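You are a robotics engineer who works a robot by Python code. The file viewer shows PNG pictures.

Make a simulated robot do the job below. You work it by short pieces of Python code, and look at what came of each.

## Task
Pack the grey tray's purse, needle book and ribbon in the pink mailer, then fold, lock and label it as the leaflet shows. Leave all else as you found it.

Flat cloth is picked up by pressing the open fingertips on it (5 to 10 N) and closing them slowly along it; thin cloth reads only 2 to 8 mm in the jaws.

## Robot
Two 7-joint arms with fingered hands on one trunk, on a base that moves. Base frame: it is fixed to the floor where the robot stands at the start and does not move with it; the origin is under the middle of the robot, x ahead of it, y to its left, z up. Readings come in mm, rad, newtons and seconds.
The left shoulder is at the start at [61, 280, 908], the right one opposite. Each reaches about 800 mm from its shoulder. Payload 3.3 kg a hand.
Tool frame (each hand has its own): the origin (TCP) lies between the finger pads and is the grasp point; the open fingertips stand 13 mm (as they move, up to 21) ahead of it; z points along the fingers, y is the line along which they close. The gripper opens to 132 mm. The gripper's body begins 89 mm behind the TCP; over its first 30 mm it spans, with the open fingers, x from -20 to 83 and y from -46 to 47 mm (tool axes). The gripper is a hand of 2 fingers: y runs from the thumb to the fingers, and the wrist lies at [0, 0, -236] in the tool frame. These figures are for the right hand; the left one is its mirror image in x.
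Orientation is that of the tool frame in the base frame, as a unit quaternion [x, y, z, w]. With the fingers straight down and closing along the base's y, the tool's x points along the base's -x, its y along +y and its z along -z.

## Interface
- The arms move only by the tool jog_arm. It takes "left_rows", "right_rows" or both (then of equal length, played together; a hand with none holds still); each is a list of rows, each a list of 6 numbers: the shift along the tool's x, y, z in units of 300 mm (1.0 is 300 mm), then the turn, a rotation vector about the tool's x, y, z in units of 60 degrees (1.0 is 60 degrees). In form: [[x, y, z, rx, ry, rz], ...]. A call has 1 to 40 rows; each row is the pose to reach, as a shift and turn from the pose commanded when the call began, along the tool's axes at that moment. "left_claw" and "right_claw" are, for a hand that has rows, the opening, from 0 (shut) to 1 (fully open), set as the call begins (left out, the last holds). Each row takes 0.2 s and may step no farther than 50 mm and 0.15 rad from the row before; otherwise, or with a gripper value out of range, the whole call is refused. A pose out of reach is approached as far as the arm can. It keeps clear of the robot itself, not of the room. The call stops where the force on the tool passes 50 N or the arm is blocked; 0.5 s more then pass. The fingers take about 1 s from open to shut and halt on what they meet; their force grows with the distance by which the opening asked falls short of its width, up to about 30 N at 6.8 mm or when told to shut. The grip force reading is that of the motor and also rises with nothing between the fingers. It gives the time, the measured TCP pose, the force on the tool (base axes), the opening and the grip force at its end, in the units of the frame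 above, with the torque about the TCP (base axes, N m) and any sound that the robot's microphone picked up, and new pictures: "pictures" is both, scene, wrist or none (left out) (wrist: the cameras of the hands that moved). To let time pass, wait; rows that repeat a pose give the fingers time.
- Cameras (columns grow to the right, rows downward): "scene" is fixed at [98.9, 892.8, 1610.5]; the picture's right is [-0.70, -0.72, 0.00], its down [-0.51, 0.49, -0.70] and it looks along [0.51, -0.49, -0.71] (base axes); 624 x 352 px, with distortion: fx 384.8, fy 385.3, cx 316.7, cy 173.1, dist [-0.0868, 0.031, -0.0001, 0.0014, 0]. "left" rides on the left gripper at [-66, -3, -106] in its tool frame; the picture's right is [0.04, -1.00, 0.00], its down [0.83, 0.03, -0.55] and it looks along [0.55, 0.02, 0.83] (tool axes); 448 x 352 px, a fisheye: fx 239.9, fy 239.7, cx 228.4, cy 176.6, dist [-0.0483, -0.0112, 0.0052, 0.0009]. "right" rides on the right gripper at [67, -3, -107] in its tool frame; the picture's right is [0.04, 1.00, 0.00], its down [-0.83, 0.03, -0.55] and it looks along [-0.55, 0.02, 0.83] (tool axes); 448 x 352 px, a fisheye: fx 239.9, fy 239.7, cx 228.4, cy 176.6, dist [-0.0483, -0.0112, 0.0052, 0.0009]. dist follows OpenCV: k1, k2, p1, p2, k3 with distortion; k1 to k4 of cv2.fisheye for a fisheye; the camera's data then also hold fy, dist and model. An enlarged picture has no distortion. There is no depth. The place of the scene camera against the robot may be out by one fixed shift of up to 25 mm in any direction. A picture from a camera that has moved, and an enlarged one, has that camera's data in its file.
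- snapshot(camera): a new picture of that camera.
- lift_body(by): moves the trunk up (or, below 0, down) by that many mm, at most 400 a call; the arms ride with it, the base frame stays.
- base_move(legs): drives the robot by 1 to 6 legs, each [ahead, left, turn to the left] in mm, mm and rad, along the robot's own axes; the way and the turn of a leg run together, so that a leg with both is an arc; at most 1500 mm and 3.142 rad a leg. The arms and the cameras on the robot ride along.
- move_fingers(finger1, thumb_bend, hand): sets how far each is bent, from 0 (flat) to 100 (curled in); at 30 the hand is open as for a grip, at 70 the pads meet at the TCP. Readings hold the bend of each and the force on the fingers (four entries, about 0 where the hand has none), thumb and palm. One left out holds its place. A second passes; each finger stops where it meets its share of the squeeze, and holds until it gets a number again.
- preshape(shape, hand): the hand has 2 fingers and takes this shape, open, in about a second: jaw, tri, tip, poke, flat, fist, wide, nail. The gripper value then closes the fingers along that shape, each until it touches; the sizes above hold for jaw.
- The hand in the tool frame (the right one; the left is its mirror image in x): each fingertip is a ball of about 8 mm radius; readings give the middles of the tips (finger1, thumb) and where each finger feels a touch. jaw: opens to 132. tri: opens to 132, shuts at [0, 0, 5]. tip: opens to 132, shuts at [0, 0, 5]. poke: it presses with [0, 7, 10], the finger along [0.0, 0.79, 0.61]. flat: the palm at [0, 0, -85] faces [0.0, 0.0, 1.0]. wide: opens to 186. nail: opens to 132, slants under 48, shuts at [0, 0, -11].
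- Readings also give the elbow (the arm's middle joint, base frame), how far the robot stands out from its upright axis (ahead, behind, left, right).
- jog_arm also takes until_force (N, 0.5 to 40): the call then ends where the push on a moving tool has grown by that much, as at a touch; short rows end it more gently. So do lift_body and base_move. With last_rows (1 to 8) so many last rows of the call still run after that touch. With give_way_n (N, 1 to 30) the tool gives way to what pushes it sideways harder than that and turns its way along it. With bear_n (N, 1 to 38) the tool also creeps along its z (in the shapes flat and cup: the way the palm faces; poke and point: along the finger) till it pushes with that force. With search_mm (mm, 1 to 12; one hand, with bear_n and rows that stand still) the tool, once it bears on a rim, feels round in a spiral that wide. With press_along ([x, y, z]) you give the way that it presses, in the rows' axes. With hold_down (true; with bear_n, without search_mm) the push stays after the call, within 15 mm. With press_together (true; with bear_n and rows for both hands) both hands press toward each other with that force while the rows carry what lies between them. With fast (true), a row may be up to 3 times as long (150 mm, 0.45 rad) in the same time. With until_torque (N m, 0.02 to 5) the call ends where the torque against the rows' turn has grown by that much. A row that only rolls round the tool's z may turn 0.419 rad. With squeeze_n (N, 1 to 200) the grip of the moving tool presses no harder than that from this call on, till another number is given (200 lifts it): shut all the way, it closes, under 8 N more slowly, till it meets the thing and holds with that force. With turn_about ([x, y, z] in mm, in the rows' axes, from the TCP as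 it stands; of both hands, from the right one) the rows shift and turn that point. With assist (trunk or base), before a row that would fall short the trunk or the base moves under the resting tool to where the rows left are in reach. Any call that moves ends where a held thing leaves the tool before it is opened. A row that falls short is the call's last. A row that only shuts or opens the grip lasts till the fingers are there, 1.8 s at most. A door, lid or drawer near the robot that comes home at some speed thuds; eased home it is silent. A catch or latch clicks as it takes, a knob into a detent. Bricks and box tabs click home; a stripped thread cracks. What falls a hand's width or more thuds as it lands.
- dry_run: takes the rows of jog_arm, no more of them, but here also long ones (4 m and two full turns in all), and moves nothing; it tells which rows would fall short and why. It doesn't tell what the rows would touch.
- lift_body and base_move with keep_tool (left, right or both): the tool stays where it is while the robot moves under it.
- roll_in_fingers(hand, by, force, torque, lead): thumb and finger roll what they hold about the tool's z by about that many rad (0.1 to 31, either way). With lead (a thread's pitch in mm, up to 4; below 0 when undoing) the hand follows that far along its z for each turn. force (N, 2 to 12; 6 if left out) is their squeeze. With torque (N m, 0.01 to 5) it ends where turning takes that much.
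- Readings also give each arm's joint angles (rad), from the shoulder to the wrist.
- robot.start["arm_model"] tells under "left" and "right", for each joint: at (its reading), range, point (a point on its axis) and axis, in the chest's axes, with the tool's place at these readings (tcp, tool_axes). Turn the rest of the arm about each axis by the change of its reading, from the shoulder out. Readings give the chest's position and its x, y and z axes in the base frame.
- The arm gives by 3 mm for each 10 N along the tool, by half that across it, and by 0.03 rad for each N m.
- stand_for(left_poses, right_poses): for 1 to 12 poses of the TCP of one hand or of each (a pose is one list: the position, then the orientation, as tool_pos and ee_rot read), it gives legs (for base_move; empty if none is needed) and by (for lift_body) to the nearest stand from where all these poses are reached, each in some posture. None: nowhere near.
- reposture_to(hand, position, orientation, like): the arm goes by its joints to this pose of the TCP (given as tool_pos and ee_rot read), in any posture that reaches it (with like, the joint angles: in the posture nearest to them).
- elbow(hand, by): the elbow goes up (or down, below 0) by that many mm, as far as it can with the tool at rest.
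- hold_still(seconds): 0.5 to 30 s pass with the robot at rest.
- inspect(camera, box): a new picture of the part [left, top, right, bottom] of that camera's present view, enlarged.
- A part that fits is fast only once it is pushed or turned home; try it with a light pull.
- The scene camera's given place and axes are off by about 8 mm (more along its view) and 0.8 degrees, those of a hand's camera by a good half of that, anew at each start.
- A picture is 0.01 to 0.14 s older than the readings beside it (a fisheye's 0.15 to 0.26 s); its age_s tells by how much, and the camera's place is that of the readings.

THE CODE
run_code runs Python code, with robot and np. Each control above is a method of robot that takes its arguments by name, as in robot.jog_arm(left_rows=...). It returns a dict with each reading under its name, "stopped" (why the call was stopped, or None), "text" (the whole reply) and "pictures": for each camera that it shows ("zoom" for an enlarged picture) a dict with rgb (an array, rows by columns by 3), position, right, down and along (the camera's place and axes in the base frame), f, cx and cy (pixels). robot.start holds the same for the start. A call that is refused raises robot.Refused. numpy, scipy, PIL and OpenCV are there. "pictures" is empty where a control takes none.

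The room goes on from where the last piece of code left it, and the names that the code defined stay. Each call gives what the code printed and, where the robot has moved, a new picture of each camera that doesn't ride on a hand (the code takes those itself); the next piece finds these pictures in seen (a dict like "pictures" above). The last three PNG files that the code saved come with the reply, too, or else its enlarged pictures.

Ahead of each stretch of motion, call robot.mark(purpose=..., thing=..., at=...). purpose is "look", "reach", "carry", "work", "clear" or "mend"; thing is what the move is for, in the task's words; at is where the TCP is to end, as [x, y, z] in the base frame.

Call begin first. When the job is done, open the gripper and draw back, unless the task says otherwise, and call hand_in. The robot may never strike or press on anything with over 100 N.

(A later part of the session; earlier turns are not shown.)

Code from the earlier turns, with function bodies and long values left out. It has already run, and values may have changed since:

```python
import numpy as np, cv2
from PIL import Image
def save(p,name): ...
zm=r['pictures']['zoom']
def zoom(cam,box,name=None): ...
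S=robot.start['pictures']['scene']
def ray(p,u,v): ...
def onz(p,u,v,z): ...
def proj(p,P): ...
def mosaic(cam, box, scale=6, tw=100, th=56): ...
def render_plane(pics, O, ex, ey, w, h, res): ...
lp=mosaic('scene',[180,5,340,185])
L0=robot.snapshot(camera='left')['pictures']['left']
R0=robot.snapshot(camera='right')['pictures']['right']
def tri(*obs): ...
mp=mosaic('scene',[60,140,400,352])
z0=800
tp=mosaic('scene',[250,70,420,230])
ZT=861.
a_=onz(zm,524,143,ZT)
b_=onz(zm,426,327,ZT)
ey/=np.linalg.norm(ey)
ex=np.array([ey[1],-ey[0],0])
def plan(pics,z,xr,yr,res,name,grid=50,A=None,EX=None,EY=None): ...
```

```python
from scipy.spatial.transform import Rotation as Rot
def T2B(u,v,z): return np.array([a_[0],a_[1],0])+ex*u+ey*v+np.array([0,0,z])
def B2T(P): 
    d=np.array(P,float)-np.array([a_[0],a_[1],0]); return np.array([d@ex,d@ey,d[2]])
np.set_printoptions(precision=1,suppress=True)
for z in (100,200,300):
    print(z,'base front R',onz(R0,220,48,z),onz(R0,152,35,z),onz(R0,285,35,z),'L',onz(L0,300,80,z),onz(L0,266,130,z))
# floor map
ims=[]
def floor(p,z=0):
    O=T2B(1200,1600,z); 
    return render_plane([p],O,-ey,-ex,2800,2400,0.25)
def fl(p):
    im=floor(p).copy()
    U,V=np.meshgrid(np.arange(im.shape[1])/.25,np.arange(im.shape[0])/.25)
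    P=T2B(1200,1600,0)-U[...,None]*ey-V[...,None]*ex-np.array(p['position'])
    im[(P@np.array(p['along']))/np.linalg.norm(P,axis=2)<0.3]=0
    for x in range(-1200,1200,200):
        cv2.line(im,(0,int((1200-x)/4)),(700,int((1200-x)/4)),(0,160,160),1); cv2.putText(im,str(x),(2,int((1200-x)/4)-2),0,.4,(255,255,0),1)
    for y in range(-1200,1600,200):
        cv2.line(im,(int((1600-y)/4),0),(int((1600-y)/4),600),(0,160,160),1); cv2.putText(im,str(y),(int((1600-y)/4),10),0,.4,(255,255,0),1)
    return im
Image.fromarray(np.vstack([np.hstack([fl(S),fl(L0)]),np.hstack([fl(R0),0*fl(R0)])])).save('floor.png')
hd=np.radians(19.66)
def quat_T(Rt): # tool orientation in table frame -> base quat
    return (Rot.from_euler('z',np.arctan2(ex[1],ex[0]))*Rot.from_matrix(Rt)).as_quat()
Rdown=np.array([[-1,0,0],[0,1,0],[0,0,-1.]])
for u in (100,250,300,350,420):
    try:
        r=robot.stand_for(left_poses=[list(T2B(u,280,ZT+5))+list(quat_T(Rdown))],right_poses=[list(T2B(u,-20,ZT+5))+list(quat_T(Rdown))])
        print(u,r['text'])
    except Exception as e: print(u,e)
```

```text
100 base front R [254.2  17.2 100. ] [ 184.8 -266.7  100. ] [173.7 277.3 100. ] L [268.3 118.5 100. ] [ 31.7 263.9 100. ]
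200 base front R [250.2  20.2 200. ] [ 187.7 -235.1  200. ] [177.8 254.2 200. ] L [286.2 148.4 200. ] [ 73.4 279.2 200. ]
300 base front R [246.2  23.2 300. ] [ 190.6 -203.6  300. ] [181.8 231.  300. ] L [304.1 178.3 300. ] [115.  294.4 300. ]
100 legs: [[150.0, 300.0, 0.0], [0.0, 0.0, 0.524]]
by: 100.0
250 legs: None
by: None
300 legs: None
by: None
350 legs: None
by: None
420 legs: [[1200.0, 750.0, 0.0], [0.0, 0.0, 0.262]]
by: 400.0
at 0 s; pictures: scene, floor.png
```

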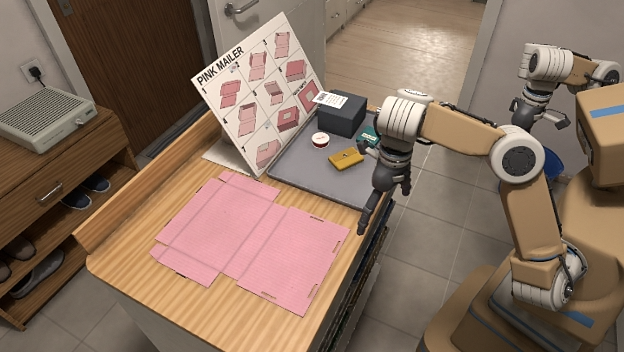

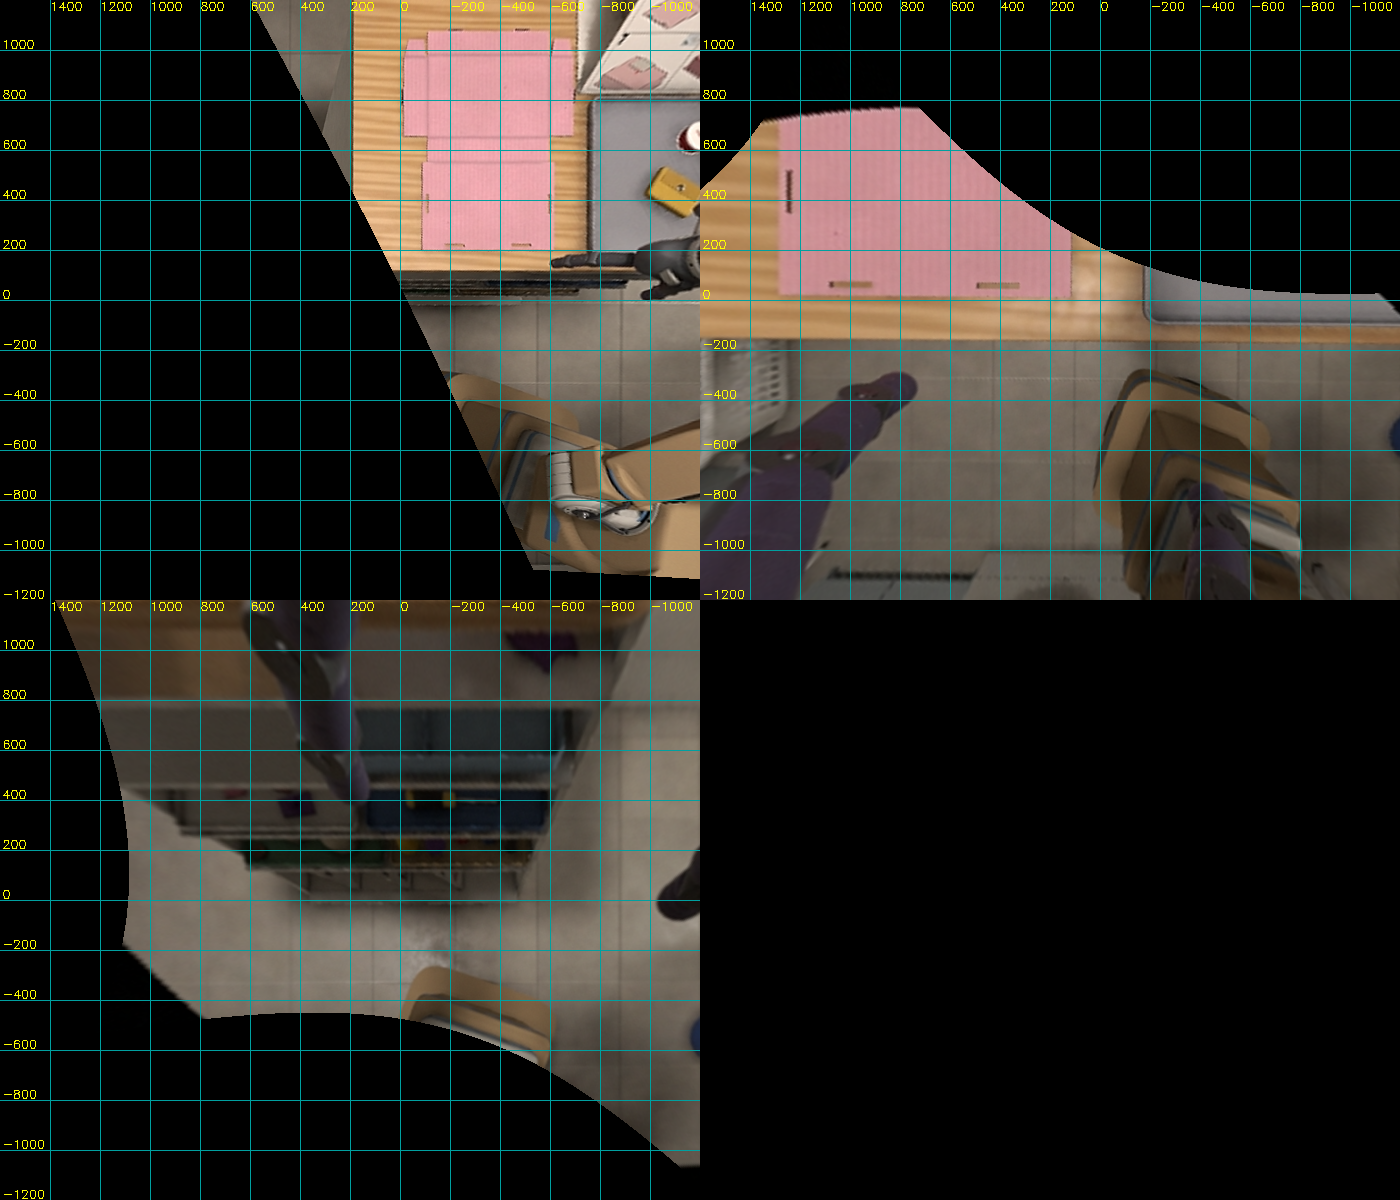

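```python
from scipy.optimize import least_squares
AM=robot.start['arm_model']
def fk(side,q,full=False):
    m=AM[side]; R=np.eye(3); t=np.zeros(3); pts=[]
    for i in range(7):
        ax=np.array(m['axis'][i]); ax=ax/np.linalg.norm(ax); p=np.array(m['point'][i])
        pts.append(R@p+t)
        Ri=Rot.from_rotvec(ax*(q[i]-m['at'][i])).as_matrix()
        t=R@(p-Ri@p)+t; R=R@Ri
    P=R@np.array(m['tcp'])+t; Rt=R@np.array(m['tool_axes']).T
    return (P,Rt,pts) if full else (P,Rt)
def fkJ(side,q):
    m=AM[side]; R=np.eye(3); t=np.zeros(3); pts=[];axs=[]
    for i in range(7):
        ax=_AX[side][i]; p=_PT[side][i]
        pts.append(R@p+t); axs.append(R@ax)
        a=q[i]-m['at'][i]; K=_K[side][i]
        Ri=np.eye(3)+np.sin(a)*K+(1-np.cos(a))*K@K
        t=R@(p-Ri@p)+t; R=R@Ri
    P=R@np.array(m['tcp'])+t; Rt=R@np.array(m['tool_axes']).T
    pts=np.array(pts);axs=np.array(axs)
    J=np.vstack([np.cross(axs,P-pts).T,axs.T*200])
    return P,Rt,J,pts
_AX={s:[np.array(a)/np.linalg.norm(a) for a in AM[s]['axis']] for s in AM}
_PT={s:[np.array(a,float) for a in AM[s]['point']] for s in AM}
_K={s:[np.array([[0,-a[2],a[1]],[a[2],0,-a[0]],[-a[1],a[0],0]]) for a in _AX[s]] for s in AM}
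def ik1(side,P,Rt,q0,it=60,marg=0.02):
    rg=np.array(AM[side]['range']); lo=rg[:,0]+marg; hi=rg[:,1]-marg; q=np.clip(np.array(q0,float),lo,hi)
    for k in range(it):
        p,r,J,pts=fkJ(side,q)
        e=np.r_[P-p,Rot.from_matrix(Rt@r.T).as_rotvec()*200]
        if np.linalg.norm(e)<0.3: break
        free=np.ones(7,bool)
        for _ in range(3):
            Jf=J*free
            dq=Jf.T@np.linalg.solve(Jf@Jf.T+np.eye(6)*(50+0.05*e@e),e)
            bad=((q>=hi-1e-9)&(dq>0))|((q<=lo+1e-9)&(dq<0))
            if not bad.any(): break
            free&=~bad
        q=np.clip(q+dq*min(1,0.4/max(1e-9,abs(dq).max())),lo,hi)
    return q,np.linalg.norm(e)
rng=np.random.default_rng(0)
def ikall(side,P,Rt,n=12):
    rg=np.array(AM[side]['range']); out=[]
    for k in range(n):
        q0=AM[side]['at'] if k==0 else rng.uniform(rg[:,0],rg[:,1])
        q,e=ik1(side,P,Rt,q0); out.append((e,q))
    return sorted(out,key=lambda x:x[0])
np.set_printoptions(precision=2,suppress=True)
for s in AM:
    P,Rt,pts=fk(s,np.zeros(7),True); print(s,P,Rt,np.array(pts),sep='\n'); 
    print(np.array([fkJ(s,np.zeros(7))[2][3:,i]/200 for i in range(7)]))
for dx in (100,200,250,300,350,400):
    r=robot.dry_run(left_rows=[[-dx/300,-140/300,120/300,0,0,0]])
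    print(dx,r['text'])
```

```text
left
[  19.47  280.14 -795.5 ]
[[-0.  1.  0.]
 [ 1.  0.  0.]
 [ 0.  0. -1.]]
[[  16.1   212.8     0.7 ]
 [  16.16  278.9     0.82]
 [  16.52  279.03  -86.53]
 [  45.68  279.4  -290.26]
 [  18.19  279.72 -488.41]
 [  18.46  279.82 -559.18]
 [  18.66  279.86 -614.09]]
[[ 0. -1. -0.]
 [ 1.  0.  0.]
 [-0. -0.  1.]
 [ 0. -1. -0.]
 [ 1.  0.  0.]
 [ 0. -1. -0.]
 [-0. -0.  1.]]
right
[  19.35 -280.48 -796.38]
[[-0.  1.  0.]
 [ 1.  0.  0.]
 [ 0.  0. -1.]]
[[  16.2  -215.5     0.1 ]
 [  16.24 -281.6     0.01]
 [  16.57 -281.45  -87.29]
 [  45.7  -281.16 -291.07]
 [  18.14 -280.86 -489.22]
 [  18.43 -280.79 -560.01]
 [  18.67 -280.72 -615.04]]
[[ 0. -1. -0.]
 [-1. -0. -0.]
 [ 0.  0. -1.]
 [ 0. -1. -0.]
 [-1. -0. -0.]
 [ 0. -1. -0.]
 [ 0.  0. -1.]]
100 left hand would fall short: row 1 (row 1: joint 3, 5, 6 at its end (1 is at the shoulder); short by 159.0 mm and 0.0 rad; another posture of the arm reaches the last pose; with assist the robot looks for a place from which the rows are in reach)
left fingertips at the last pose, as now bent (base frame): [[480.0, 353.0, 863.0], [480.0, 204.0, 863.0]]
200 left hand would fall short: row 1 (row 1: joint 3, 6 at its end (1 is at the shoulder); short by 202.0 mm and 0.0 rad; another posture of the arm reaches the last pose; with assist the robot looks for a place from which the rows are in reach)
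left fingertips at the last pose, as now bent (base frame): [[580.0, 353.0, 863.0], [580.0, 204.0, 862.0]]
250 left hand would fall short: row 1 (row 1: joint 3, 6, 7 at its end (1 is at the shoulder); short by 238.0 mm and 0.0 rad; no clear posture reaches the last pose from here; it does with the base 100.0 mm ahead and 0.0 to the left and the trunk moved by 150.0; it does with the tool turned by [0.367, -0.367, 0.0] rad about the base axes; with assist the robot looks for a place from which the rows are in reach)
left fingertips at the last pose, as now bent (base frame): [[630.0, 353.0, 863.0], [630.0, 204.0, 862.0]]
300 left hand would fall short: row 1 (row 1: joint 3, 6, 7 at its end (1 is at the shoulder); short by 285.0 mm and 0.0 rad; no clear posture reaches the last pose from here; it does with the base 200.0 mm ahead and 0.0 to the left; with assist the robot looks for a place from which the rows are in reach)
left fingertips at the last pose, as now bent (base frame): [[680.0, 353.0, 863.0], [680.0, 204.0, 862.0]]
350 left hand would fall short: row 1 (row 1: joint 3, 6, 7 at its end (1 is at the shoulder); short by 335.0 mm and 0.0 rad; no clear posture reaches the last pose from here; it does with the base 200.0 mm ahead and 0.0 to the left and the trunk moved by 150.0; with assist the robot looks for a place from which the rows are in reach)
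left fingertips at the last pose, as now bent (base frame): [[730.0, 353.0, 863.0], [730.0, 204.0, 862.0]]
400 left hand would fall short: row 1 (row 1: joint 3, 6, 7 at its end (1 is at the shoulder); short by 388.0 mm and 0.0 rad; no clear posture reaches the last pose from here; it does with the base 300.0 mm ahead and 0.0 to the left; with assist the robot looks for a place from which the rows are in reach)
left fingertips at the last pose, as now bent (base frame): [[780.0, 353.0, 863.0], [780.0, 204.0, 862.0]]
at 0 s; pictures: scene
```

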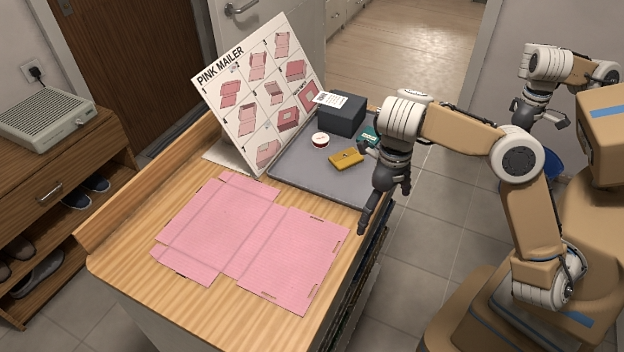

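```python
def ori(zdir,ydir):
    z=np.array(zdir,float); z/=np.linalg.norm(z); y=np.array(ydir,float); y-=z*(y@z); y/=np.linalg.norm(y)
    return np.stack([np.cross(y,z),y,z],1)
def margin(side,q):
    rg=np.array(AM[side]['range']); return np.minimum(q-rg[:,0],rg[:,1]-q).min()
def test(side,P,Rt,chest,n=10):
    res=ikall(side,np.array(P,float)-chest,Rt,n)
    ok=[(margin(side,q),q) for e,q in res if e<1]
    return (max(ok,key=lambda x:x[0]) if ok else (-res[0][0],res[0][1]))
dn=[0,0,-1]
poses=[('right',(100,122,866),ori(dn,(0,1,0))),('right',(79,131,866),ori(dn,(-1,0,0))),('right',(200,-255,875),ori(dn,(0,1,0))),('right',(85,-340,875),ori(dn,(1,0,0))),
('right',(80,270,866),ori((0.2,0.4,-1),(1,0,0))),
('left',(215,316,866),ori(dn,(1,0,0))),('left',(-70,316,860),ori(dn,(1,0,0))),('left',(80,420,860),ori(dn,(0,1,0))),('left',(80,220,1050),ori(dn,(1,0,0))),('left',(80,80,915),ori(dn,(1,0,0)))]
for h in (1110,1200,1280):
    print(h)
    for s,P,Rt in poses:
        m,q=test(s,P,Rt,np.array([-295,130,h]),6); print('  ',s,P,round(m,2),q)
```

```text
1110
   right (100, 122, 866) -55.86 [ 1.5  -0.38 -2.55  0.05  1.45  1.99 -2.85]
   right (79, 131, 866) 0.14 [ 1.95 -0.26 -1.92  1.24 -1.26  0.5  -0.06]
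   right (200, -255, 875) 0.22 [1.97 0.   2.34 0.99 1.12 0.75 2.13]
   right (85, -340, 875) 0.06 [ 2.29  0.89 -2.5   1.58 -1.24  0.43  2.12]
   right (80, 270, 866) 0.04 [ 1.49 -0.33 -1.27  1.12 -1.42 -0.33  2.96]
   left (215, 316, 866) 0.02 [ 1.94 -0.31  2.55  0.85  1.11  0.81 -2.13]
   left (-70, 316, 860) -71.33 [-0.7   2.55  0.53  2.49 -0.53  0.16  2.98]
   left (80, 420, 860) -105.44 [ 1.51  0.33 -2.55  0.31  1.45  1.99 -0.3 ]
   left (80, 220, 1050) 0.02 [ 2.41 -0.05 -1.99  1.28 -1.45  0.93  2.77]
   left (80, 80, 915) -10.63 [ 1.98 -0.38 -1.77  0.98 -1.45  0.51  2.93]
1200
   right (100, 122, 866) 0.02 [ 1.57 -0.27 -1.73  0.93 -1.44  0.09  1.2 ]
   right (79, 131, 866) 0.13 [ 1.68 -0.27 -1.91  1.14 -1.27  0.25 -0.14]
   right (200, -255, 875) 0.18 [1.79 0.   2.38 0.98 0.96 0.62 2.06]
   right (85, -340, 875) 0.15 [-1.    2.31  0.42  1.6  -0.86  0.36  2.25]
   right (80, 270, 866) 0.02 [ 1.73 -0.38 -2.09  1.26 -0.7   0.07 -2.92]
   left (215, 316, 866) 0.12 [ 1.57 -0.13 -2.15  0.36 -1.35  0.54  2.13]
   left (-70, 316, 860) -58.45 [-0.36 -0.38  0.01  2.49 -0.63 -1.99  0.38]
   left (80, 420, 860) 0.07 [ 2.01  0.5  -2.5   1.85 -0.8   0.2  -1.89]
   left (80, 220, 1050) -88.75 [ 2.13 -0.38  2.55  0.8   1.45  0.85 -1.59]
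   left (80, 80, 915) -8.99 [ 1.7  -0.38 -1.72  0.94 -1.45  0.21  2.9 ]
1280
   right (100, 122, 866) -47.92 [ 1.23 -0.38  2.55  0.05  1.08  0.9   2.98]
   right (79, 131, 866) -3.2 [ 0.63 -0.38 -0.9   1.04  1.11 -1.88  2.98]
   right (200, -255, 875) 0.29 [ 0.83  0.2   0.32  0.83 -0.82 -1.72 -1.11]
   right (85, -340, 875) 0.03 [ 1.34 -0.07  1.62  1.27  1.44 -0.2  -2.77]
   right (80, 270, 866) 0.09 [ 1.12 -0.31 -1.48  0.92 -1.01 -0.47  2.58]
   left (215, 316, 866) 0.36 [ 1.04 -0.04 -0.16  0.45 -0.94 -1.42  1.05]
   left (-70, 316, 860) -13.92 [-0.21  0.09 -0.41  2.27  0.   -1.99  0.42]
   left (80, 420, 860) 0.04 [ 1.22  0.67 -1.49  1.57 -1.43 -0.27 -2.28]
   left (80, 220, 1050) 0.03 [ 2.26 -0.05 -2.31  1.69 -0.72  0.6  -2.97]
   left (80, 80, 915) -20.46 [ 1.77 -0.38 -2.24  1.21 -0.82  0.39 -2.98]
at 0 s; pictures: none, as the robot has not moved
```

```python
zi=zoom('scene',[300,120,385,175],'a.png')
zl=zoom('scene',[295,80,385,140],'b.png')
plan(tp+lp,ZT+20,(0,340),(-520,-120),3,'c.png',grid=20)
```

```text
at 0 s; pictures: a.png, b.png, c.png
```

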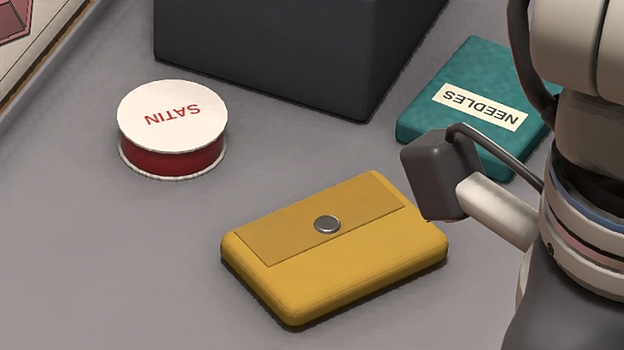

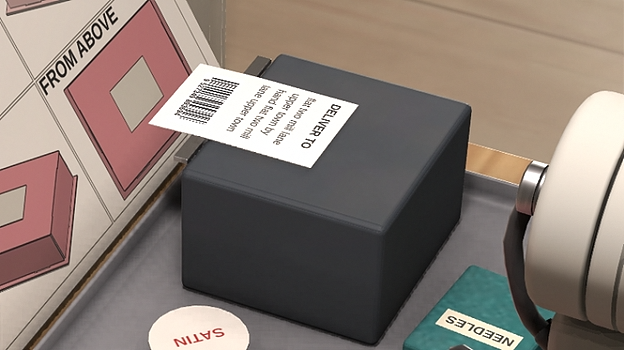

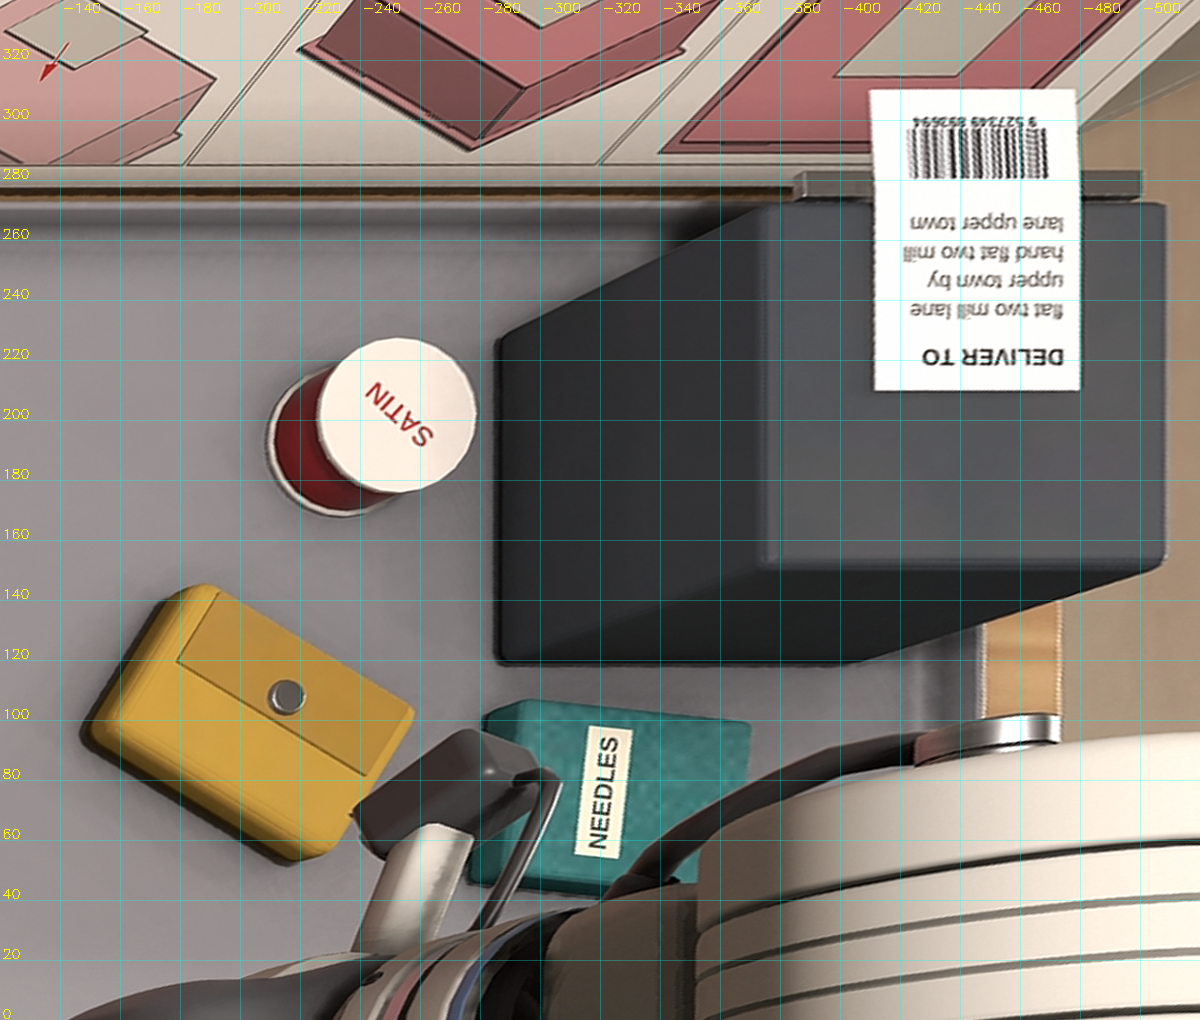

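```python
RG=np.array(AM['left']['range']); T0=np.array([[0,1,0],[1,0,0],[0,0,-1.]])
def _R(ax,a):
    a=np.asarray(a,float); c,s=np.cos(a),np.sin(a); M=np.zeros(a.shape+(3,3)); i,j=[(1,2),(2,0),(0,1)][ax]
    M[...,ax,ax]=1; M[...,i,i]=c; M[...,j,j]=c; M[...,j,i]=s; M[...,i,j]=-s; return M
_q7=np.linspace(-3,3,101); _q6=np.linspace(-2,2,41)
_G=_R(2,-_q7)[:,None]@_R(1,_q6)[None]
Mm=np.diag([1,-1,1.])
def _ev(R5,W):
    S_=np.array([16.2,280,0.4]); W5=W-R5@np.array([0.3,0,-70.8]); s=np.einsum('...ji,...j->...i',R5,S_-W5)
    q5=np.arctan(s[...,1]/(s[...,2]+1e-9)); sz=s[...,1]*np.sin(q5)+s[...,2]*np.cos(q5)
    dx=s[...,0]-27.5; dz=sz-198.2
    return np.hypot(dx,dz)-292.5,q5,dx,dz,W5
def iks(side,P,Rt):
    """all solutions, chest frame; returns q (n,7), elbow (n,3)"""
    P=np.array(P,float)
    if side=='right': P=Mm@P; Rt=Mm@Rt@np.diag([-1,1,1.])
    R7=Rt@T0.T; W=P-R7@np.array([0.9,0,-236.3])
    f,q5,_,_,_=_ev(R7@_G,W)
    i,j=np.where((f[:,:-1]*f[:,1:]<0)&(abs(q5[:,:-1]-q5[:,1:])<1))
    if len(i)==0: return np.zeros((0,7)),np.zeros((0,3))
    q7=_q7[i]; q6=_q6[j]+0.1*f[i,j]/(f[i,j]-f[i,j+1])
    R5=R7@_R(2,-q7)@_R(1,q6); f,q5,dx,dz,W5=_ev(R5,W)
    q4=np.arctan2(dx,dz)-np.arctan2(-29.5,291)
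    R4=R5@_R(0,-q5); E=W5+R4@np.array([27.5,0,198.2]); R3=R4@_R(1,q4)
    e=Rot.from_matrix(R3).as_euler('YXZ')
    wrap=lambda a:(a+np.pi)%(2*np.pi)-np.pi
    qa=np.stack([-e[:,0],e[:,1],e[:,2],q4,q5,q6,q7],1)
    qb=np.stack([wrap(-e[:,0]+np.pi),wrap(np.pi-e[:,1]),wrap(e[:,2]+np.pi),q4,q5,q6,q7],1)
    q=np.vstack([qa,qb]); E=np.vstack([E,E])
    ok=np.all((q>=RG[:,0])&(q<=RG[:,1]),1)
    E=E[ok]
    if side=='right': E=E@Mm
    return q[ok],E
def marg(q): return np.minimum(q-RG[:,0],RG[:,1]-q).min(-1)
q,E=iks('right',[480,-200,-350],ori(dn,(0,1,0))); print(len(q),fk('right',q[0]))
import matplotlib; matplotlib.use('Agg'); import matplotlib.pyplot as plt
xs=np.arange(150,620,25); ys=np.arange(-100,620,30)
fig,axs=plt.subplots(4,4,figsize=(16,13))
for a,h in enumerate((1180,1260,1340,1420)):
    for b,yd in enumerate([(1,0,0),(0,1,0),(-1,0,0),(0,-1,0)]):
        M=np.full((len(xs),len(ys)),np.nan)
        for i,x in enumerate(xs):
            for j,y in enumerate(ys):
                q,E=iks('left',[x,y,866-h],ori(dn,yd))
                q=q[(q[:,0]>-0.6)&(q[:,1]<1.6)]
                if len(q): M[i,j]=marg(q).max()
        axs[a,b].imshow(M,origin='lower',extent=(ys[0]-15,ys[-1]+15,xs[0]-12,xs[-1]+12),vmin=0,vmax=.6); axs[a,b].invert_xaxis(); axs[a,b].set_title(f'{h} y={yd}')
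plt.tight_layout(); plt.savefig('m.png',dpi=80)
```

```text
19 (array([ 481.06, -202.3 , -350.51]), array([[-1., -0.,  0.],
       [-0.,  1.,  0.],
       [-0.,  0., -1.]]))
Traceback (most recent call last):
  File "code12", line 37, in <module>
    import matplotlib; matplotlib.use('Agg'); import matplotlib.pyplot as plt
    ^^^^^^^^^^^^^^^^^
ModuleNotFoundError: No module named 'matplotlib'
at 0 s; pictures: none, as the robot has not moved
```

```python
xs=np.arange(150,620,25); ys=np.arange(-100,620,25)
def mapimg(fn,title):
    M=np.full((len(xs),len(ys)),-1.)
    for i,x in enumerate(xs):
        for j,y in enumerate(ys):
            M[i,j]=fn(x,y)
    im=cv2.applyColorMap((np.clip(M/0.6,0,1)*255).astype('uint8'),cv2.COLORMAP_JET)[...,::-1].copy(); im[M<0]=0
    im=cv2.resize(im[::-1,::-1].copy(),None,fx=12,fy=12,interpolation=cv2.INTER_NEAREST)
    for x in range(200,620,100): cv2.putText(im,str(x),(0,int((xs[-1]-x)/25*12+10)),0,.35,(255,255,255),1)
    for y in range(0,620,100): cv2.putText(im,str(y),(int((ys[-1]-y)/25*12),im.shape[0]-3),0,.35,(255,255,255),1)
    im=np.vstack([np.full((18,im.shape[1],3),60,'uint8'),im]); cv2.putText(im,title,(40,13),0,.45,(255,255,0),1)
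    return np.hstack([im,np.full((im.shape[0],4,3),255,'uint8')])
def bestm(side,P,Rt):
    q,E=iks(side,P,Rt); q=q[(q[:,0]>-0.6)&(q[:,1]<1.6)]
    return marg(q).max() if len(q) else -1
rows=[]
for h in (1180,1260,1340,1420):
    rows.append(np.hstack([mapimg(lambda x,y:bestm('left',[x,y,866-h],ori(dn,yd)),f'{h} {yd}') for yd in [(1,0,0),(0,1,0),(-1,0,0),(0,-1,0)]]))
Image.fromarray(np.vstack(rows)).save('m.png')
```

```text
at 0 s; pictures: m.png
```

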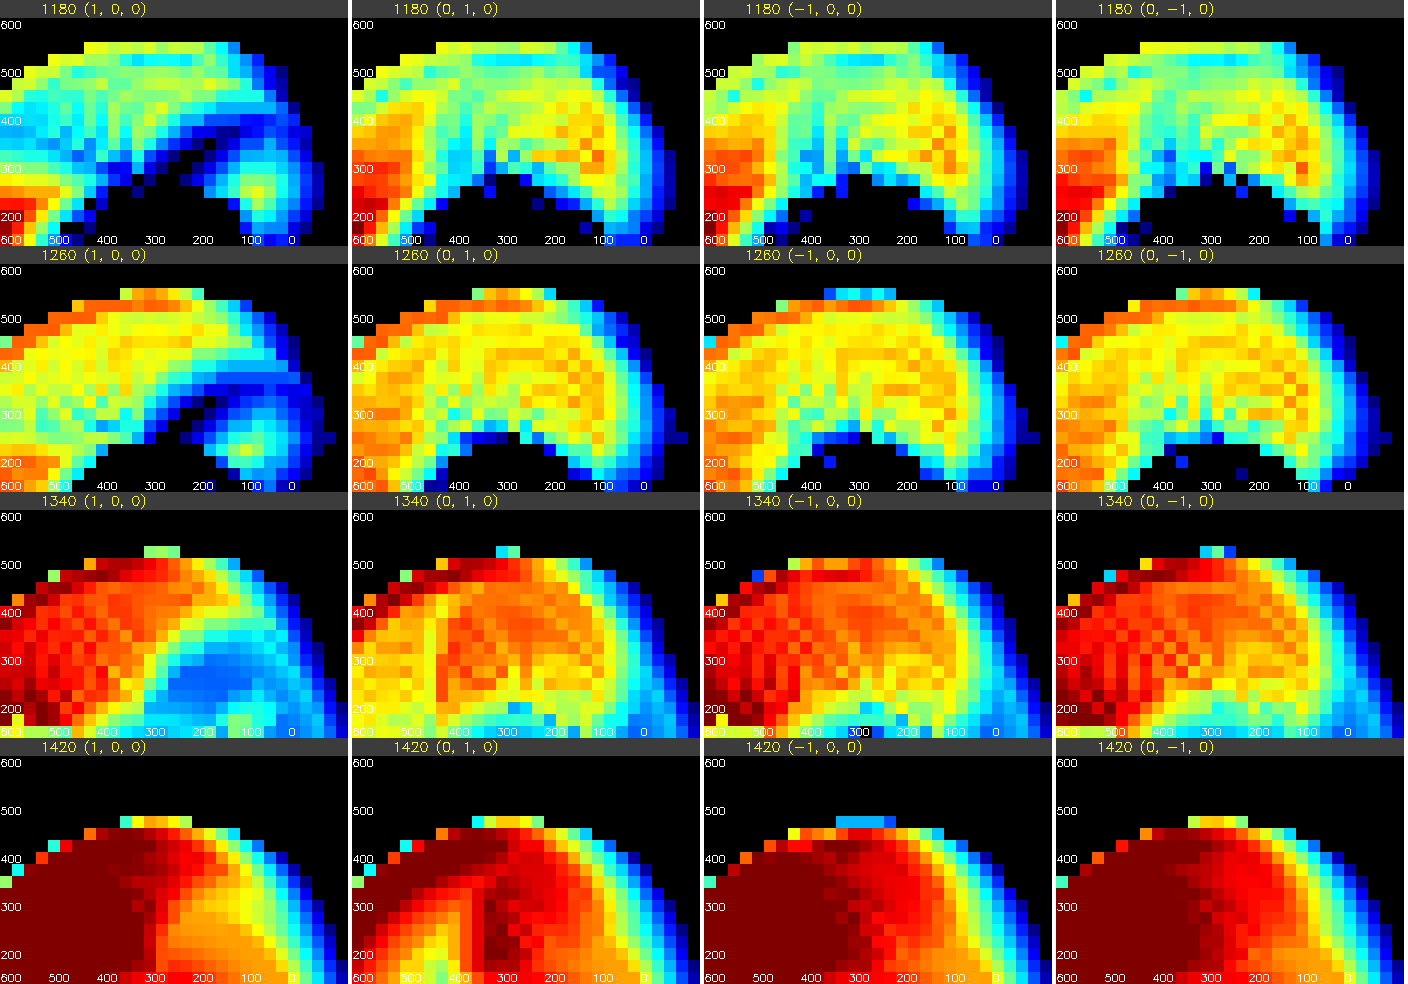

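```python
ch=np.array([-295,220,1311.])
def show(s,P,Rt,ch=ch,step=4):
    q,E=iks(s,np.array(P,float)-ch,Rt); k=(q[:,0]>-0.9)&(q[:,1]<1.8); q=q[k];E=E[k]
    o=np.argsort(q[:,2]); print(s,P,Rt[:,1],Rt[:,2])
    for i in o[::step]: print('   ',q[i],round(marg(q[i]),2),(E[i]+ch).round(0))
show('right',(100,122,866),ori(dn,(0,-1,0)))
show('right',(80,131,866),ori(dn,(-1,0,0)))
show('right',(195,-245,875),ori(dn,(-1,0,0)))
show('left',(215,316,866),ori(dn,(-1,0,0)))
show('left',(-50,316,866),ori(dn,(-1,0,0)))
```

```text
right (100, 122, 866) [ 0. -1.  0.] [ 0.  0. -1.]
    [ 1.66 -0.16 -2.52  1.31 -0.64  0.3  -1.56] 0.04 [   7.    4. 1314.]
    [ 1.52 -0.05 -2.2   1.23 -0.96  0.15 -1.8 ] 0.35 [  10.  -23. 1281.]
    [ 1.34  0.03 -1.81  1.12 -1.25 -0.11 -2.04] 0.21 [   3.  -39. 1237.]
    [ 0.62 -0.22 -0.82  1.04  1.41 -1.89  0.96] 0.06 [ -99.   23. 1096.]
    [ 0.56 -0.18 -0.77  1.17  1.14 -1.87  1.2 ] 0.14 [-110.   12. 1083.]
    [ 0.5  -0.16 -0.69  1.27  0.83 -1.84  1.44] 0.16 [-122.    5. 1073.]
    [ 0.45 -0.16 -0.58  1.33  0.5  -1.83  1.68] 0.18 [-132.    2. 1066.]
    [ 0.42 -0.18 -0.46  1.37  0.15 -1.82  1.92] 0.19 [-139.    5. 1063.]
    [ 0.41 -0.21 -0.34  1.36 -0.21 -1.82  2.16] 0.19 [-141.   10. 1063.]
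    [ 0.42 -0.25 -0.21  1.33 -0.55 -1.83  2.4 ] 0.15 [-138.   17. 1067.]
    [ 0.46 -0.28 -0.09  1.25 -0.88 -1.85  2.64] 0.12 [-129.   24. 1075.]
    [ 0.52 -0.31  0.02  1.15 -1.18 -1.87  2.88] 0.09 [-115.   28. 1085.]
right (80, 131, 866) [-1.  0.  0.] [ 0.  0. -1.]
    [ 1.67 -0.17 -2.49  1.39 -0.65  0.25  0.06] 0.07 [   6.    6. 1317.]
    [ 1.51 -0.04 -2.15  1.31 -0.99  0.08 -0.18] 0.37 [  10.  -25. 1278.]
    [ 1.29  0.04 -1.72  1.2  -1.32 -0.2  -0.42] 0.15 [   1.  -43. 1226.]
    [ 0.56 -0.14 -0.91  1.22  1.27 -1.94  2.76] 0.06 [-111.    4. 1080.]
    [ 0.49 -0.13 -0.8   1.33  0.94 -1.89  3.  ] 0.0 [-127.   -1. 1069.]
    [ 0.38 -0.16 -0.55  1.44  0.26 -1.85 -2.82] 0.16 [-150.    1. 1056.]
    [ 0.35 -0.2  -0.41  1.44 -0.11 -1.85 -2.58] 0.16 [-155.    9. 1055.]
    [ 0.36 -0.25 -0.27  1.42 -0.48 -1.86 -2.34] 0.15 [-155.   19. 1059.]
    [ 0.38 -0.3  -0.13  1.35 -0.83 -1.88 -2.1 ] 0.1 [-148.   30. 1066.]
    [ 0.44 -0.35  0.01  1.26 -1.16 -1.92 -1.86] 0.05 [-136.   40. 1076.]
right (195, -245, 875) [-1.  0.  0.] [ 0.  0. -1.]
    [ 1.16  0.43 -0.1   0.04 -0.66 -1.14 -2.88] 0.01 [ -24. -177. 1231.]
    [ 0.88  0.25  0.23  0.61  0.35 -1.51  2.46] 0.5 [ -45. -137. 1154.]
    [ 0.91  0.23  0.23  0.55  0.48 -1.47  2.34] 0.51 [ -39. -134. 1163.]
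    [ 0.84  0.28  0.24  0.66  0.01 -1.54  2.76] 0.24 [ -54. -147. 1147.]
    [ 0.84  0.31  0.25  0.65 -0.19 -1.53  2.94] 0.06 [ -55. -155. 1149.]
    [ 1.15  0.25  0.38  0.12  0.7  -1.18  2.1 ] 0.09 [ -13. -141. 1221.]
left (215, 316, 866) [-1.  0.  0.] [ 0.  0. -1.]
left (-50, 316, 866) [-1.  0.  0.] [ 0.  0. -1.]
    [ 1.73 -0.2  -2.46  1.93 -0.65 -0.13  0.42] 0.11 [   3.  424. 1333.]
    [ 1.3   0.1  -1.88  1.86 -1.32 -0.35  0.18] 0.15 [   1.  502. 1224.]
    [ 0.01 -0.02 -0.67  1.95 -0.02 -1.98 -2.46] 0.03 [-251.  476. 1021.]
at 0 s; pictures: none, as the robot has not moved
```

```python
ST={}
def upd(r,pr=True,keys=None):
    for k,v in r.items():
        if k not in('pictures','text'): ST[k]=v
    if pr: brief(r)
    return r
def brief(r):
    print('t',r.get('time_s'),'stopped:',r.get('stopped'))
    for s in('left','right'):
        if s+'_tool_pos' in r:
            print(' ',s,'T',B2T(r[s+'_tool_pos']).round(1),'F',np.array(r[s+'_contact_force']),'open',r[s+'_opening'],'g',r[s+'_gripper_force'],'q',np.array(r[s+'_joint angles']))
upd(robot.start,False)
robot.mark(purpose='reach',thing='pink mailer',at=[280,48,1370])
r=upd(robot.lift_body(by=385)); print(r['text'])
```

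```text
t 5.3 stopped: None
  left T [ -70.    -5.9 1372.8] F [-0.4  0.7 -0.5] open 132.0 g 0.1 q [ 2.55 -0.07  2.48  0.92 -1.19  2.01  3.02]
  right T [-315.2 -312.2 1398.6] F [-0.4 -0.4  0.3] open 131.9 g 0.1 q [ 2.67 -0.33 -2.03  0.78  1.04  2.02 -2.62]
time_s: 5.3
left_tool_pos: [378.1, 419.9, 1372.8]
left_ee_rot: [0.0, 1.0, 0.001, 0.004]
left_contact_force: [-0.4, 0.7, -0.5]
left_torque: [0.0, 0.0, -0.01]
left_opening: 132.0
left_gripper_force: 0.1
left_shape: jaw
left_bend: [30.0, 30.0]
left_finger forces: [0.0, 0.0, 0.0, 0.0, 0.1, 0.0]
left_fingertips: [[0.3, 73.7, 4.9], [-0.7, -74.5, 5.6]]
left_joint angles: [2.548, -0.072, 2.48, 0.923, -1.189, 2.012, 3.021]
left_elbow: [205.5, 272.9, 1522.4]
right_tool_pos: [250.2, 49.0, 1398.6]
right_ee_rot: [-0.001, 0.999, 0.002, 0.05]
right_contact_force: [-0.4, -0.4, 0.3]
right_torque: [-0.02, 0.01, -0.03]
right_opening: 131.9
right_gripper_force: 0.1
right_shape: jaw
right_bend: [30.0, 30.0]
right_finger forces: [0.0, 0.0, 0.0, 0.0, 0.0, 0.0]
right_fingertips: [[0.1, 73.9, 4.9], [0.1, -74.3, 5.1]]
right_joint angles: [2.672, -0.33, -2.03, 0.778, 1.04, 2.016, -2.618]
right_elbow: [155.0, -162.5, 1526.9]
trunk travel left (down, up): [-578.0, 183.0]
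robot x, y, heading: [-0.5, 0.8, 0.001]
stands out: [469.0, 280.0, 503.0, 344.0]
chest position: [4.8, 1.3, 1294.1]
chest axes: [[0.9999, 0.0, -0.0104], [0.0, 1.0, -0.0015], [0.0104, 0.0015, 0.9999]]
the right hand was carried 30.0 mm aside
at 5 s; pictures: scene
```

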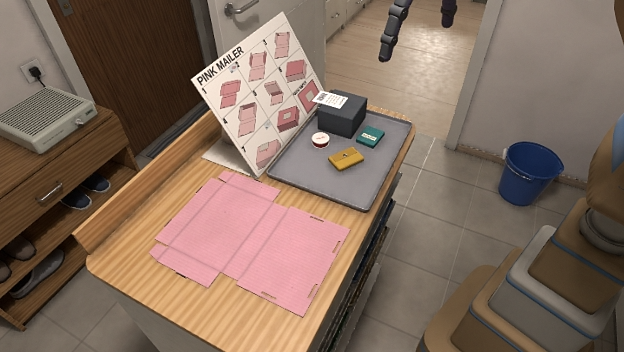

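```python
ref=mosaic('scene',[120,70,430,340])
def snap(cam,name=None,sc=2):
    p=robot.snapshot(camera=cam)['pictures'][cam]
    if name: Image.fromarray(cv2.resize(p['rgb'],None,fx=sc,fy=sc,interpolation=cv2.INTER_CUBIC)).save(name)
    return p
L1=snap('left','l.png'); R1=snap('right','r.png')
plan(ref,ZT+18,(-60,340),(-520,-20),2.5,'c.png',grid=20);
```

```text
at 5 s; pictures: l.png, r.png, c.png
```

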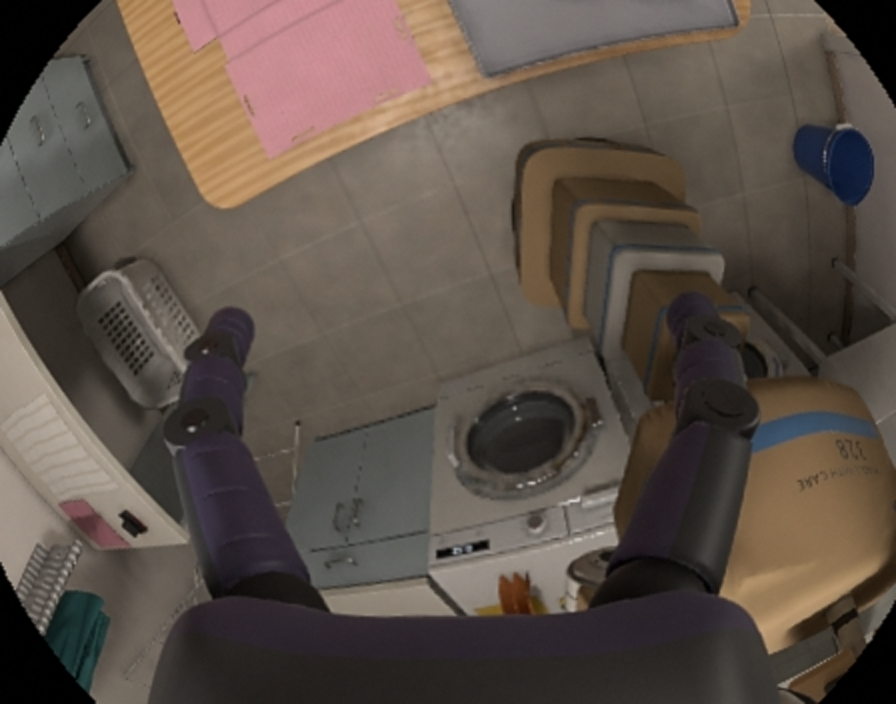

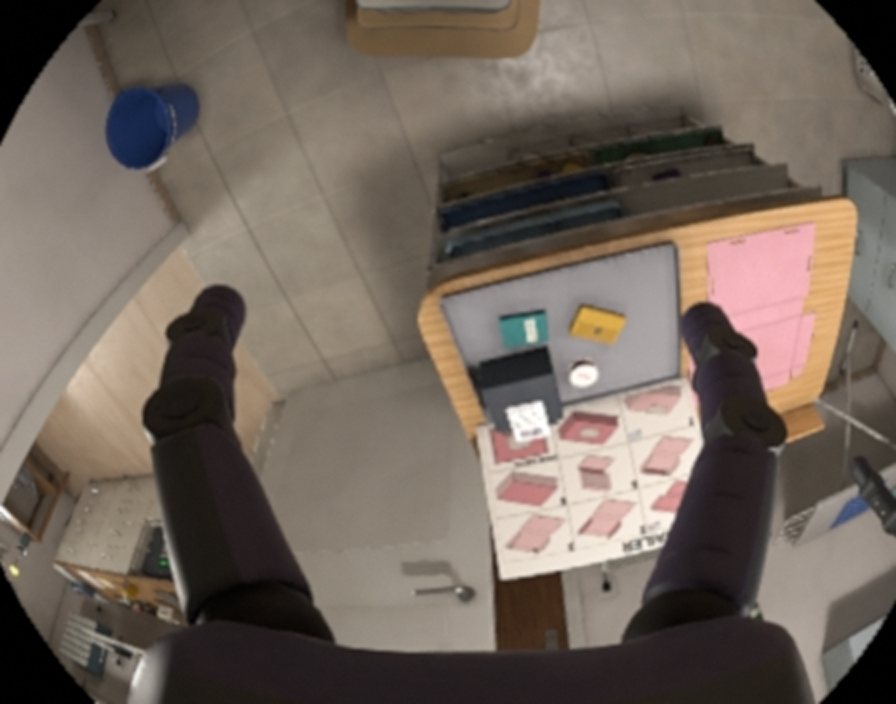

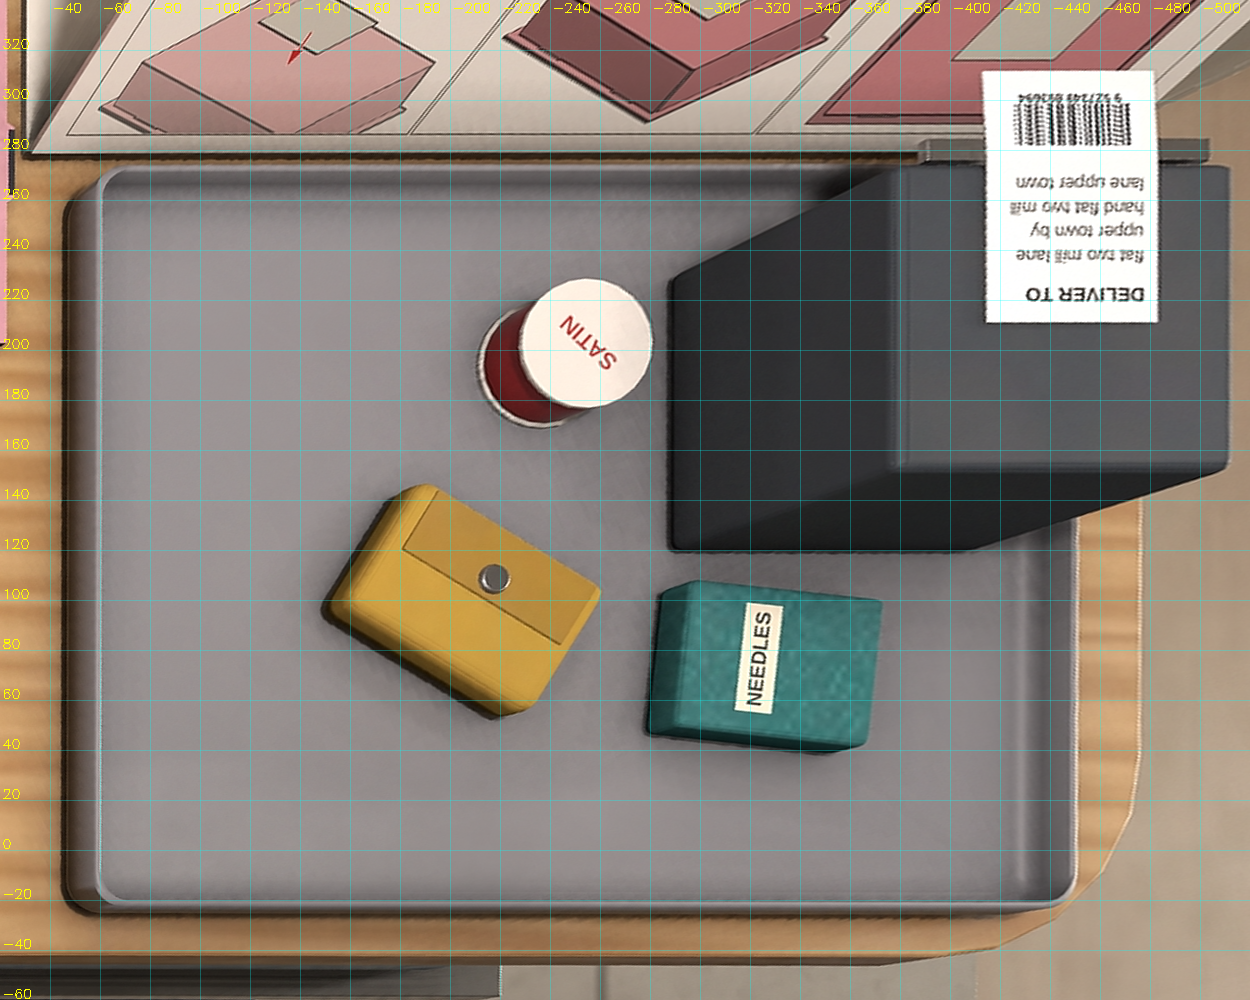

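```python
def chestT():
    return np.array(ST['chest position'],float),np.array(ST['chest axes'],float).T
def pick_q(side,P,R,like):
    c,A=chestT(); q,E=iks(side,A.T@(np.array(P)-c),A.T@R)
    i=np.argmin(np.abs(q-like).sum(1)-2*marg(q)); return q[i]
like=np.array([1.5,0,-2.1,1.3,-1.0,0.1,0])
Pr=np.array([390,-78,1000.]); Rr=ori(dn,(0,1,0))
Pl=np.array([370,380,1010.]); Rl=ori(dn,(-1,0,0))
qr=pick_q('right',Pr,Rr,like+[0,0,0,0,0,0,1.4]); ql=pick_q('left',Pl,Rl,like); print(qr,ql)
# planned drive
tgt=T2B(-290,200,0)[:2]; th=np.arctan2(ex[1],ex[0])
def leg_to(tgt,th):
    x,y,h=ST['robot x, y, heading']; d=np.array(tgt[:2])-[x,y]; c,s=np.cos(h),np.sin(h); d=np.array([c*d[0]+s*d[1],-s*d[0]+c*d[1]]); t=th-h
    if abs(t)>1e-4: d=np.linalg.solve(np.array([[np.sin(t),-(1-np.cos(t))],[1-np.cos(t),np.sin(t)]])/t,d)
    return [float(d[0]),float(d[1]),float(t)]
print(leg_to(tgt,th))
for p,uv in ((R1,(814,224)),(R1,(709,241)),(L1,(431,82)),(L1,(270,157))): print(B2T(onz(p,uv[0]/2-.25,uv[1]/2-.25,ZT)))
for z in (0,50,100): print('cab',z,B2T(onz(R1,440/2,155/2,z)),B2T(onz(R1,690/2,107/2,z)),B2T(onz(S,403,173,z)))
```

```text
[ 1.95 -0.02 -2.12  1.54 -1.03  0.39  1.56] [ 2.11  0.86 -2.3   1.85 -1.18  0.24 -0.66]
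[193.82724454675622, 516.0541578027774, 0.34218243920098207]
[ 12.85 250.95 861.  ]
[  6.22  12.8  861.  ]
[  2.08  -0.47 861.  ]
[  5.36 236.25 861.  ]
cab 0 [  -7.2  -466.57    0.  ] [  4.63 394.93   0.  ] [   77.06 -1128.88     0.  ]
cab 50 [ -19.87 -460.63   50.  ] [ -8.44 372.09  50.  ] [   69.27 -1077.28    50.  ]
cab 100 [ -32.55 -454.68  100.  ] [-21.52 349.25 100.  ] [   61.48 -1025.67   100.  ]
at 5 s; pictures: none, as the robot has not moved
```

```python
def Q(R): return [float(x) for x in Rot.from_matrix(R).as_quat()]
fl_=lambda v:[float(x) for x in v]
robot.mark(purpose='reach',thing='pink mailer',at=fl_(Pr))
r=upd(robot.reposture_to(hand='right',position=fl_(Pr),orientation=Q(Rr),like=fl_(qr)))
robot.mark(purpose='reach',thing='pink mailer',at=fl_(Pl))
r=upd(robot.reposture_to(hand='left',position=fl_(Pl),orientation=Q(Rl),like=fl_(ql)))
print(r['text'])
```

```text
t 10.2 stopped: None
  left T [ -70.    -5.9 1373.3] F [ 0.5 -0.5  0.2] open 132.0 g 0.0 q [ 2.55 -0.07  2.48  0.93 -1.19  2.01  3.01]
  right T [-225.9 -480.   999.4] F [ 0.3  0.2 -0.1] open 132.0 g 0.0 q [ 1.92 -0.01 -2.06  1.55 -1.09  0.35  1.55]
t 19.4 stopped: None
  left T [ -92.5  -40.4 1010. ] F [0.6 0.5 0.7] open 132.0 g 0.1 q [ 2.08  0.88 -2.26  1.87 -1.21  0.21 -0.65]
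  right T [-225.9 -478.5  999.6] F [-0.8  0.8  0. ] open 132.0 g 0.0 q [ 1.92 -0.01 -2.07  1.55 -1.08  0.35  1.56]
time_s: 19.4
left_tool_pos: [368.5, 379.9, 1010.0]
left_ee_rot: [-0.706, 0.708, -0.001, -0.001]
left_contact_force: [0.6, 0.5, 0.7]
left_torque: [-0.02, 0.02, 0.01]
left_opening: 132.0
left_gripper_force: 0.1
left_shape: jaw
left_bend: [30.0, 30.0]
left_finger forces: [0.1, 0.0, 0.1, 0.0, 0.1, 0.0]
left_fingertips: [[0.3, 73.7, 4.9], [-0.6, -74.3, 5.0]]
left_joint angles: [2.082, 0.883, -2.257, 1.874, -1.208, 0.213, -0.649]
left_elbow: [209.1, 491.0, 1385.2]
right_tool_pos: [390.3, -77.6, 999.6]
right_ee_rot: [0.0, 1.0, 0.0, 0.0]
right_contact_force: [-0.8, 0.8, 0.0]
right_torque: [0.02, 0.0, 0.01]
right_opening: 132.0
right_gripper_force: 0.0
right_shape: jaw
right_bend: [30.0, 30.0]
right_finger forces: [0.0, 0.0, 0.0, 0.0, 0.0, 0.0]
right_fingertips: [[0.1, 73.9, 4.9], [0.1, -74.3, 5.1]]
right_joint angles: [1.918, -0.007, -2.068, 1.55, -1.077, 0.349, 1.559]
right_elbow: [300.2, -254.7, 1384.0]
trunk travel left (down, up): [-578.0, 183.0]
robot x, y, heading: [-0.5, 0.8, 0.001]
stands out: [454.0, 280.0, 569.0, 340.0]
chest position: [6.4, 1.5, 1297.9]
chest axes: [[0.9999, 0.0, -0.0107], [0.0, 1.0, -0.0016], [0.0107, 0.0016, 0.9999]]
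at 19 s; pictures: scene
```

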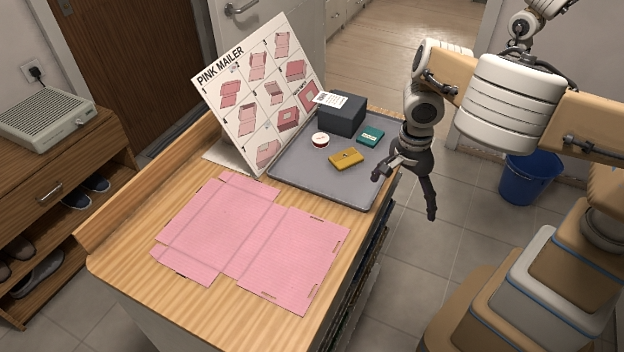

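```python
def pose(s): return np.array(ST[s+'_tool_pos'],float),Rot.from_quat(ST[s+'_ee_rot']).as_matrix()
def tips(s):
    P,R=pose(s); return P+np.array(ST[s+'_fingertips'])@R.T
zc1=zoom('scene',[345,125,465,230],'a.png'); tips1=tips('left'); print(proj(zc1,tips1))
robot.mark(purpose='reach',thing='pink mailer',at=fl_(T2B(100,122,1000)))
r=upd(robot.base_move(legs=[leg_to(tgt,th)])); print(r['robot x, y, heading'],B2T(list(r['robot x, y, heading'][:2])+[0]),th)
L2=snap('left','l.png'); R2=snap('right','r.png')
```

```text
[[395.58 280.25]
 [209.38 158.3 ]]
t 27.0 stopped: stopped in leg 1: the robot was blocked (the scanner: something stands in the base's way); the commanded pose is now the measured one
  left T [  82.2  545.  1010.8] F [-0.1  0.9 -0.2] open 132.0 g 0.1 q [ 2.08  0.88 -2.26  1.87 -1.21  0.21 -0.65]
  right T [ 89.6  85.6 999.7] F [0.2 0.2 0. ] open 132.0 g 0.1 q [ 1.92 -0.01 -2.07  1.55 -1.08  0.35  1.56]
[103.8, 512.5, 0.313] [-297.1   173.56    0.  ] 0.34318243920098207
at 27 s; pictures: scene, a.png, l.png, r.png
```

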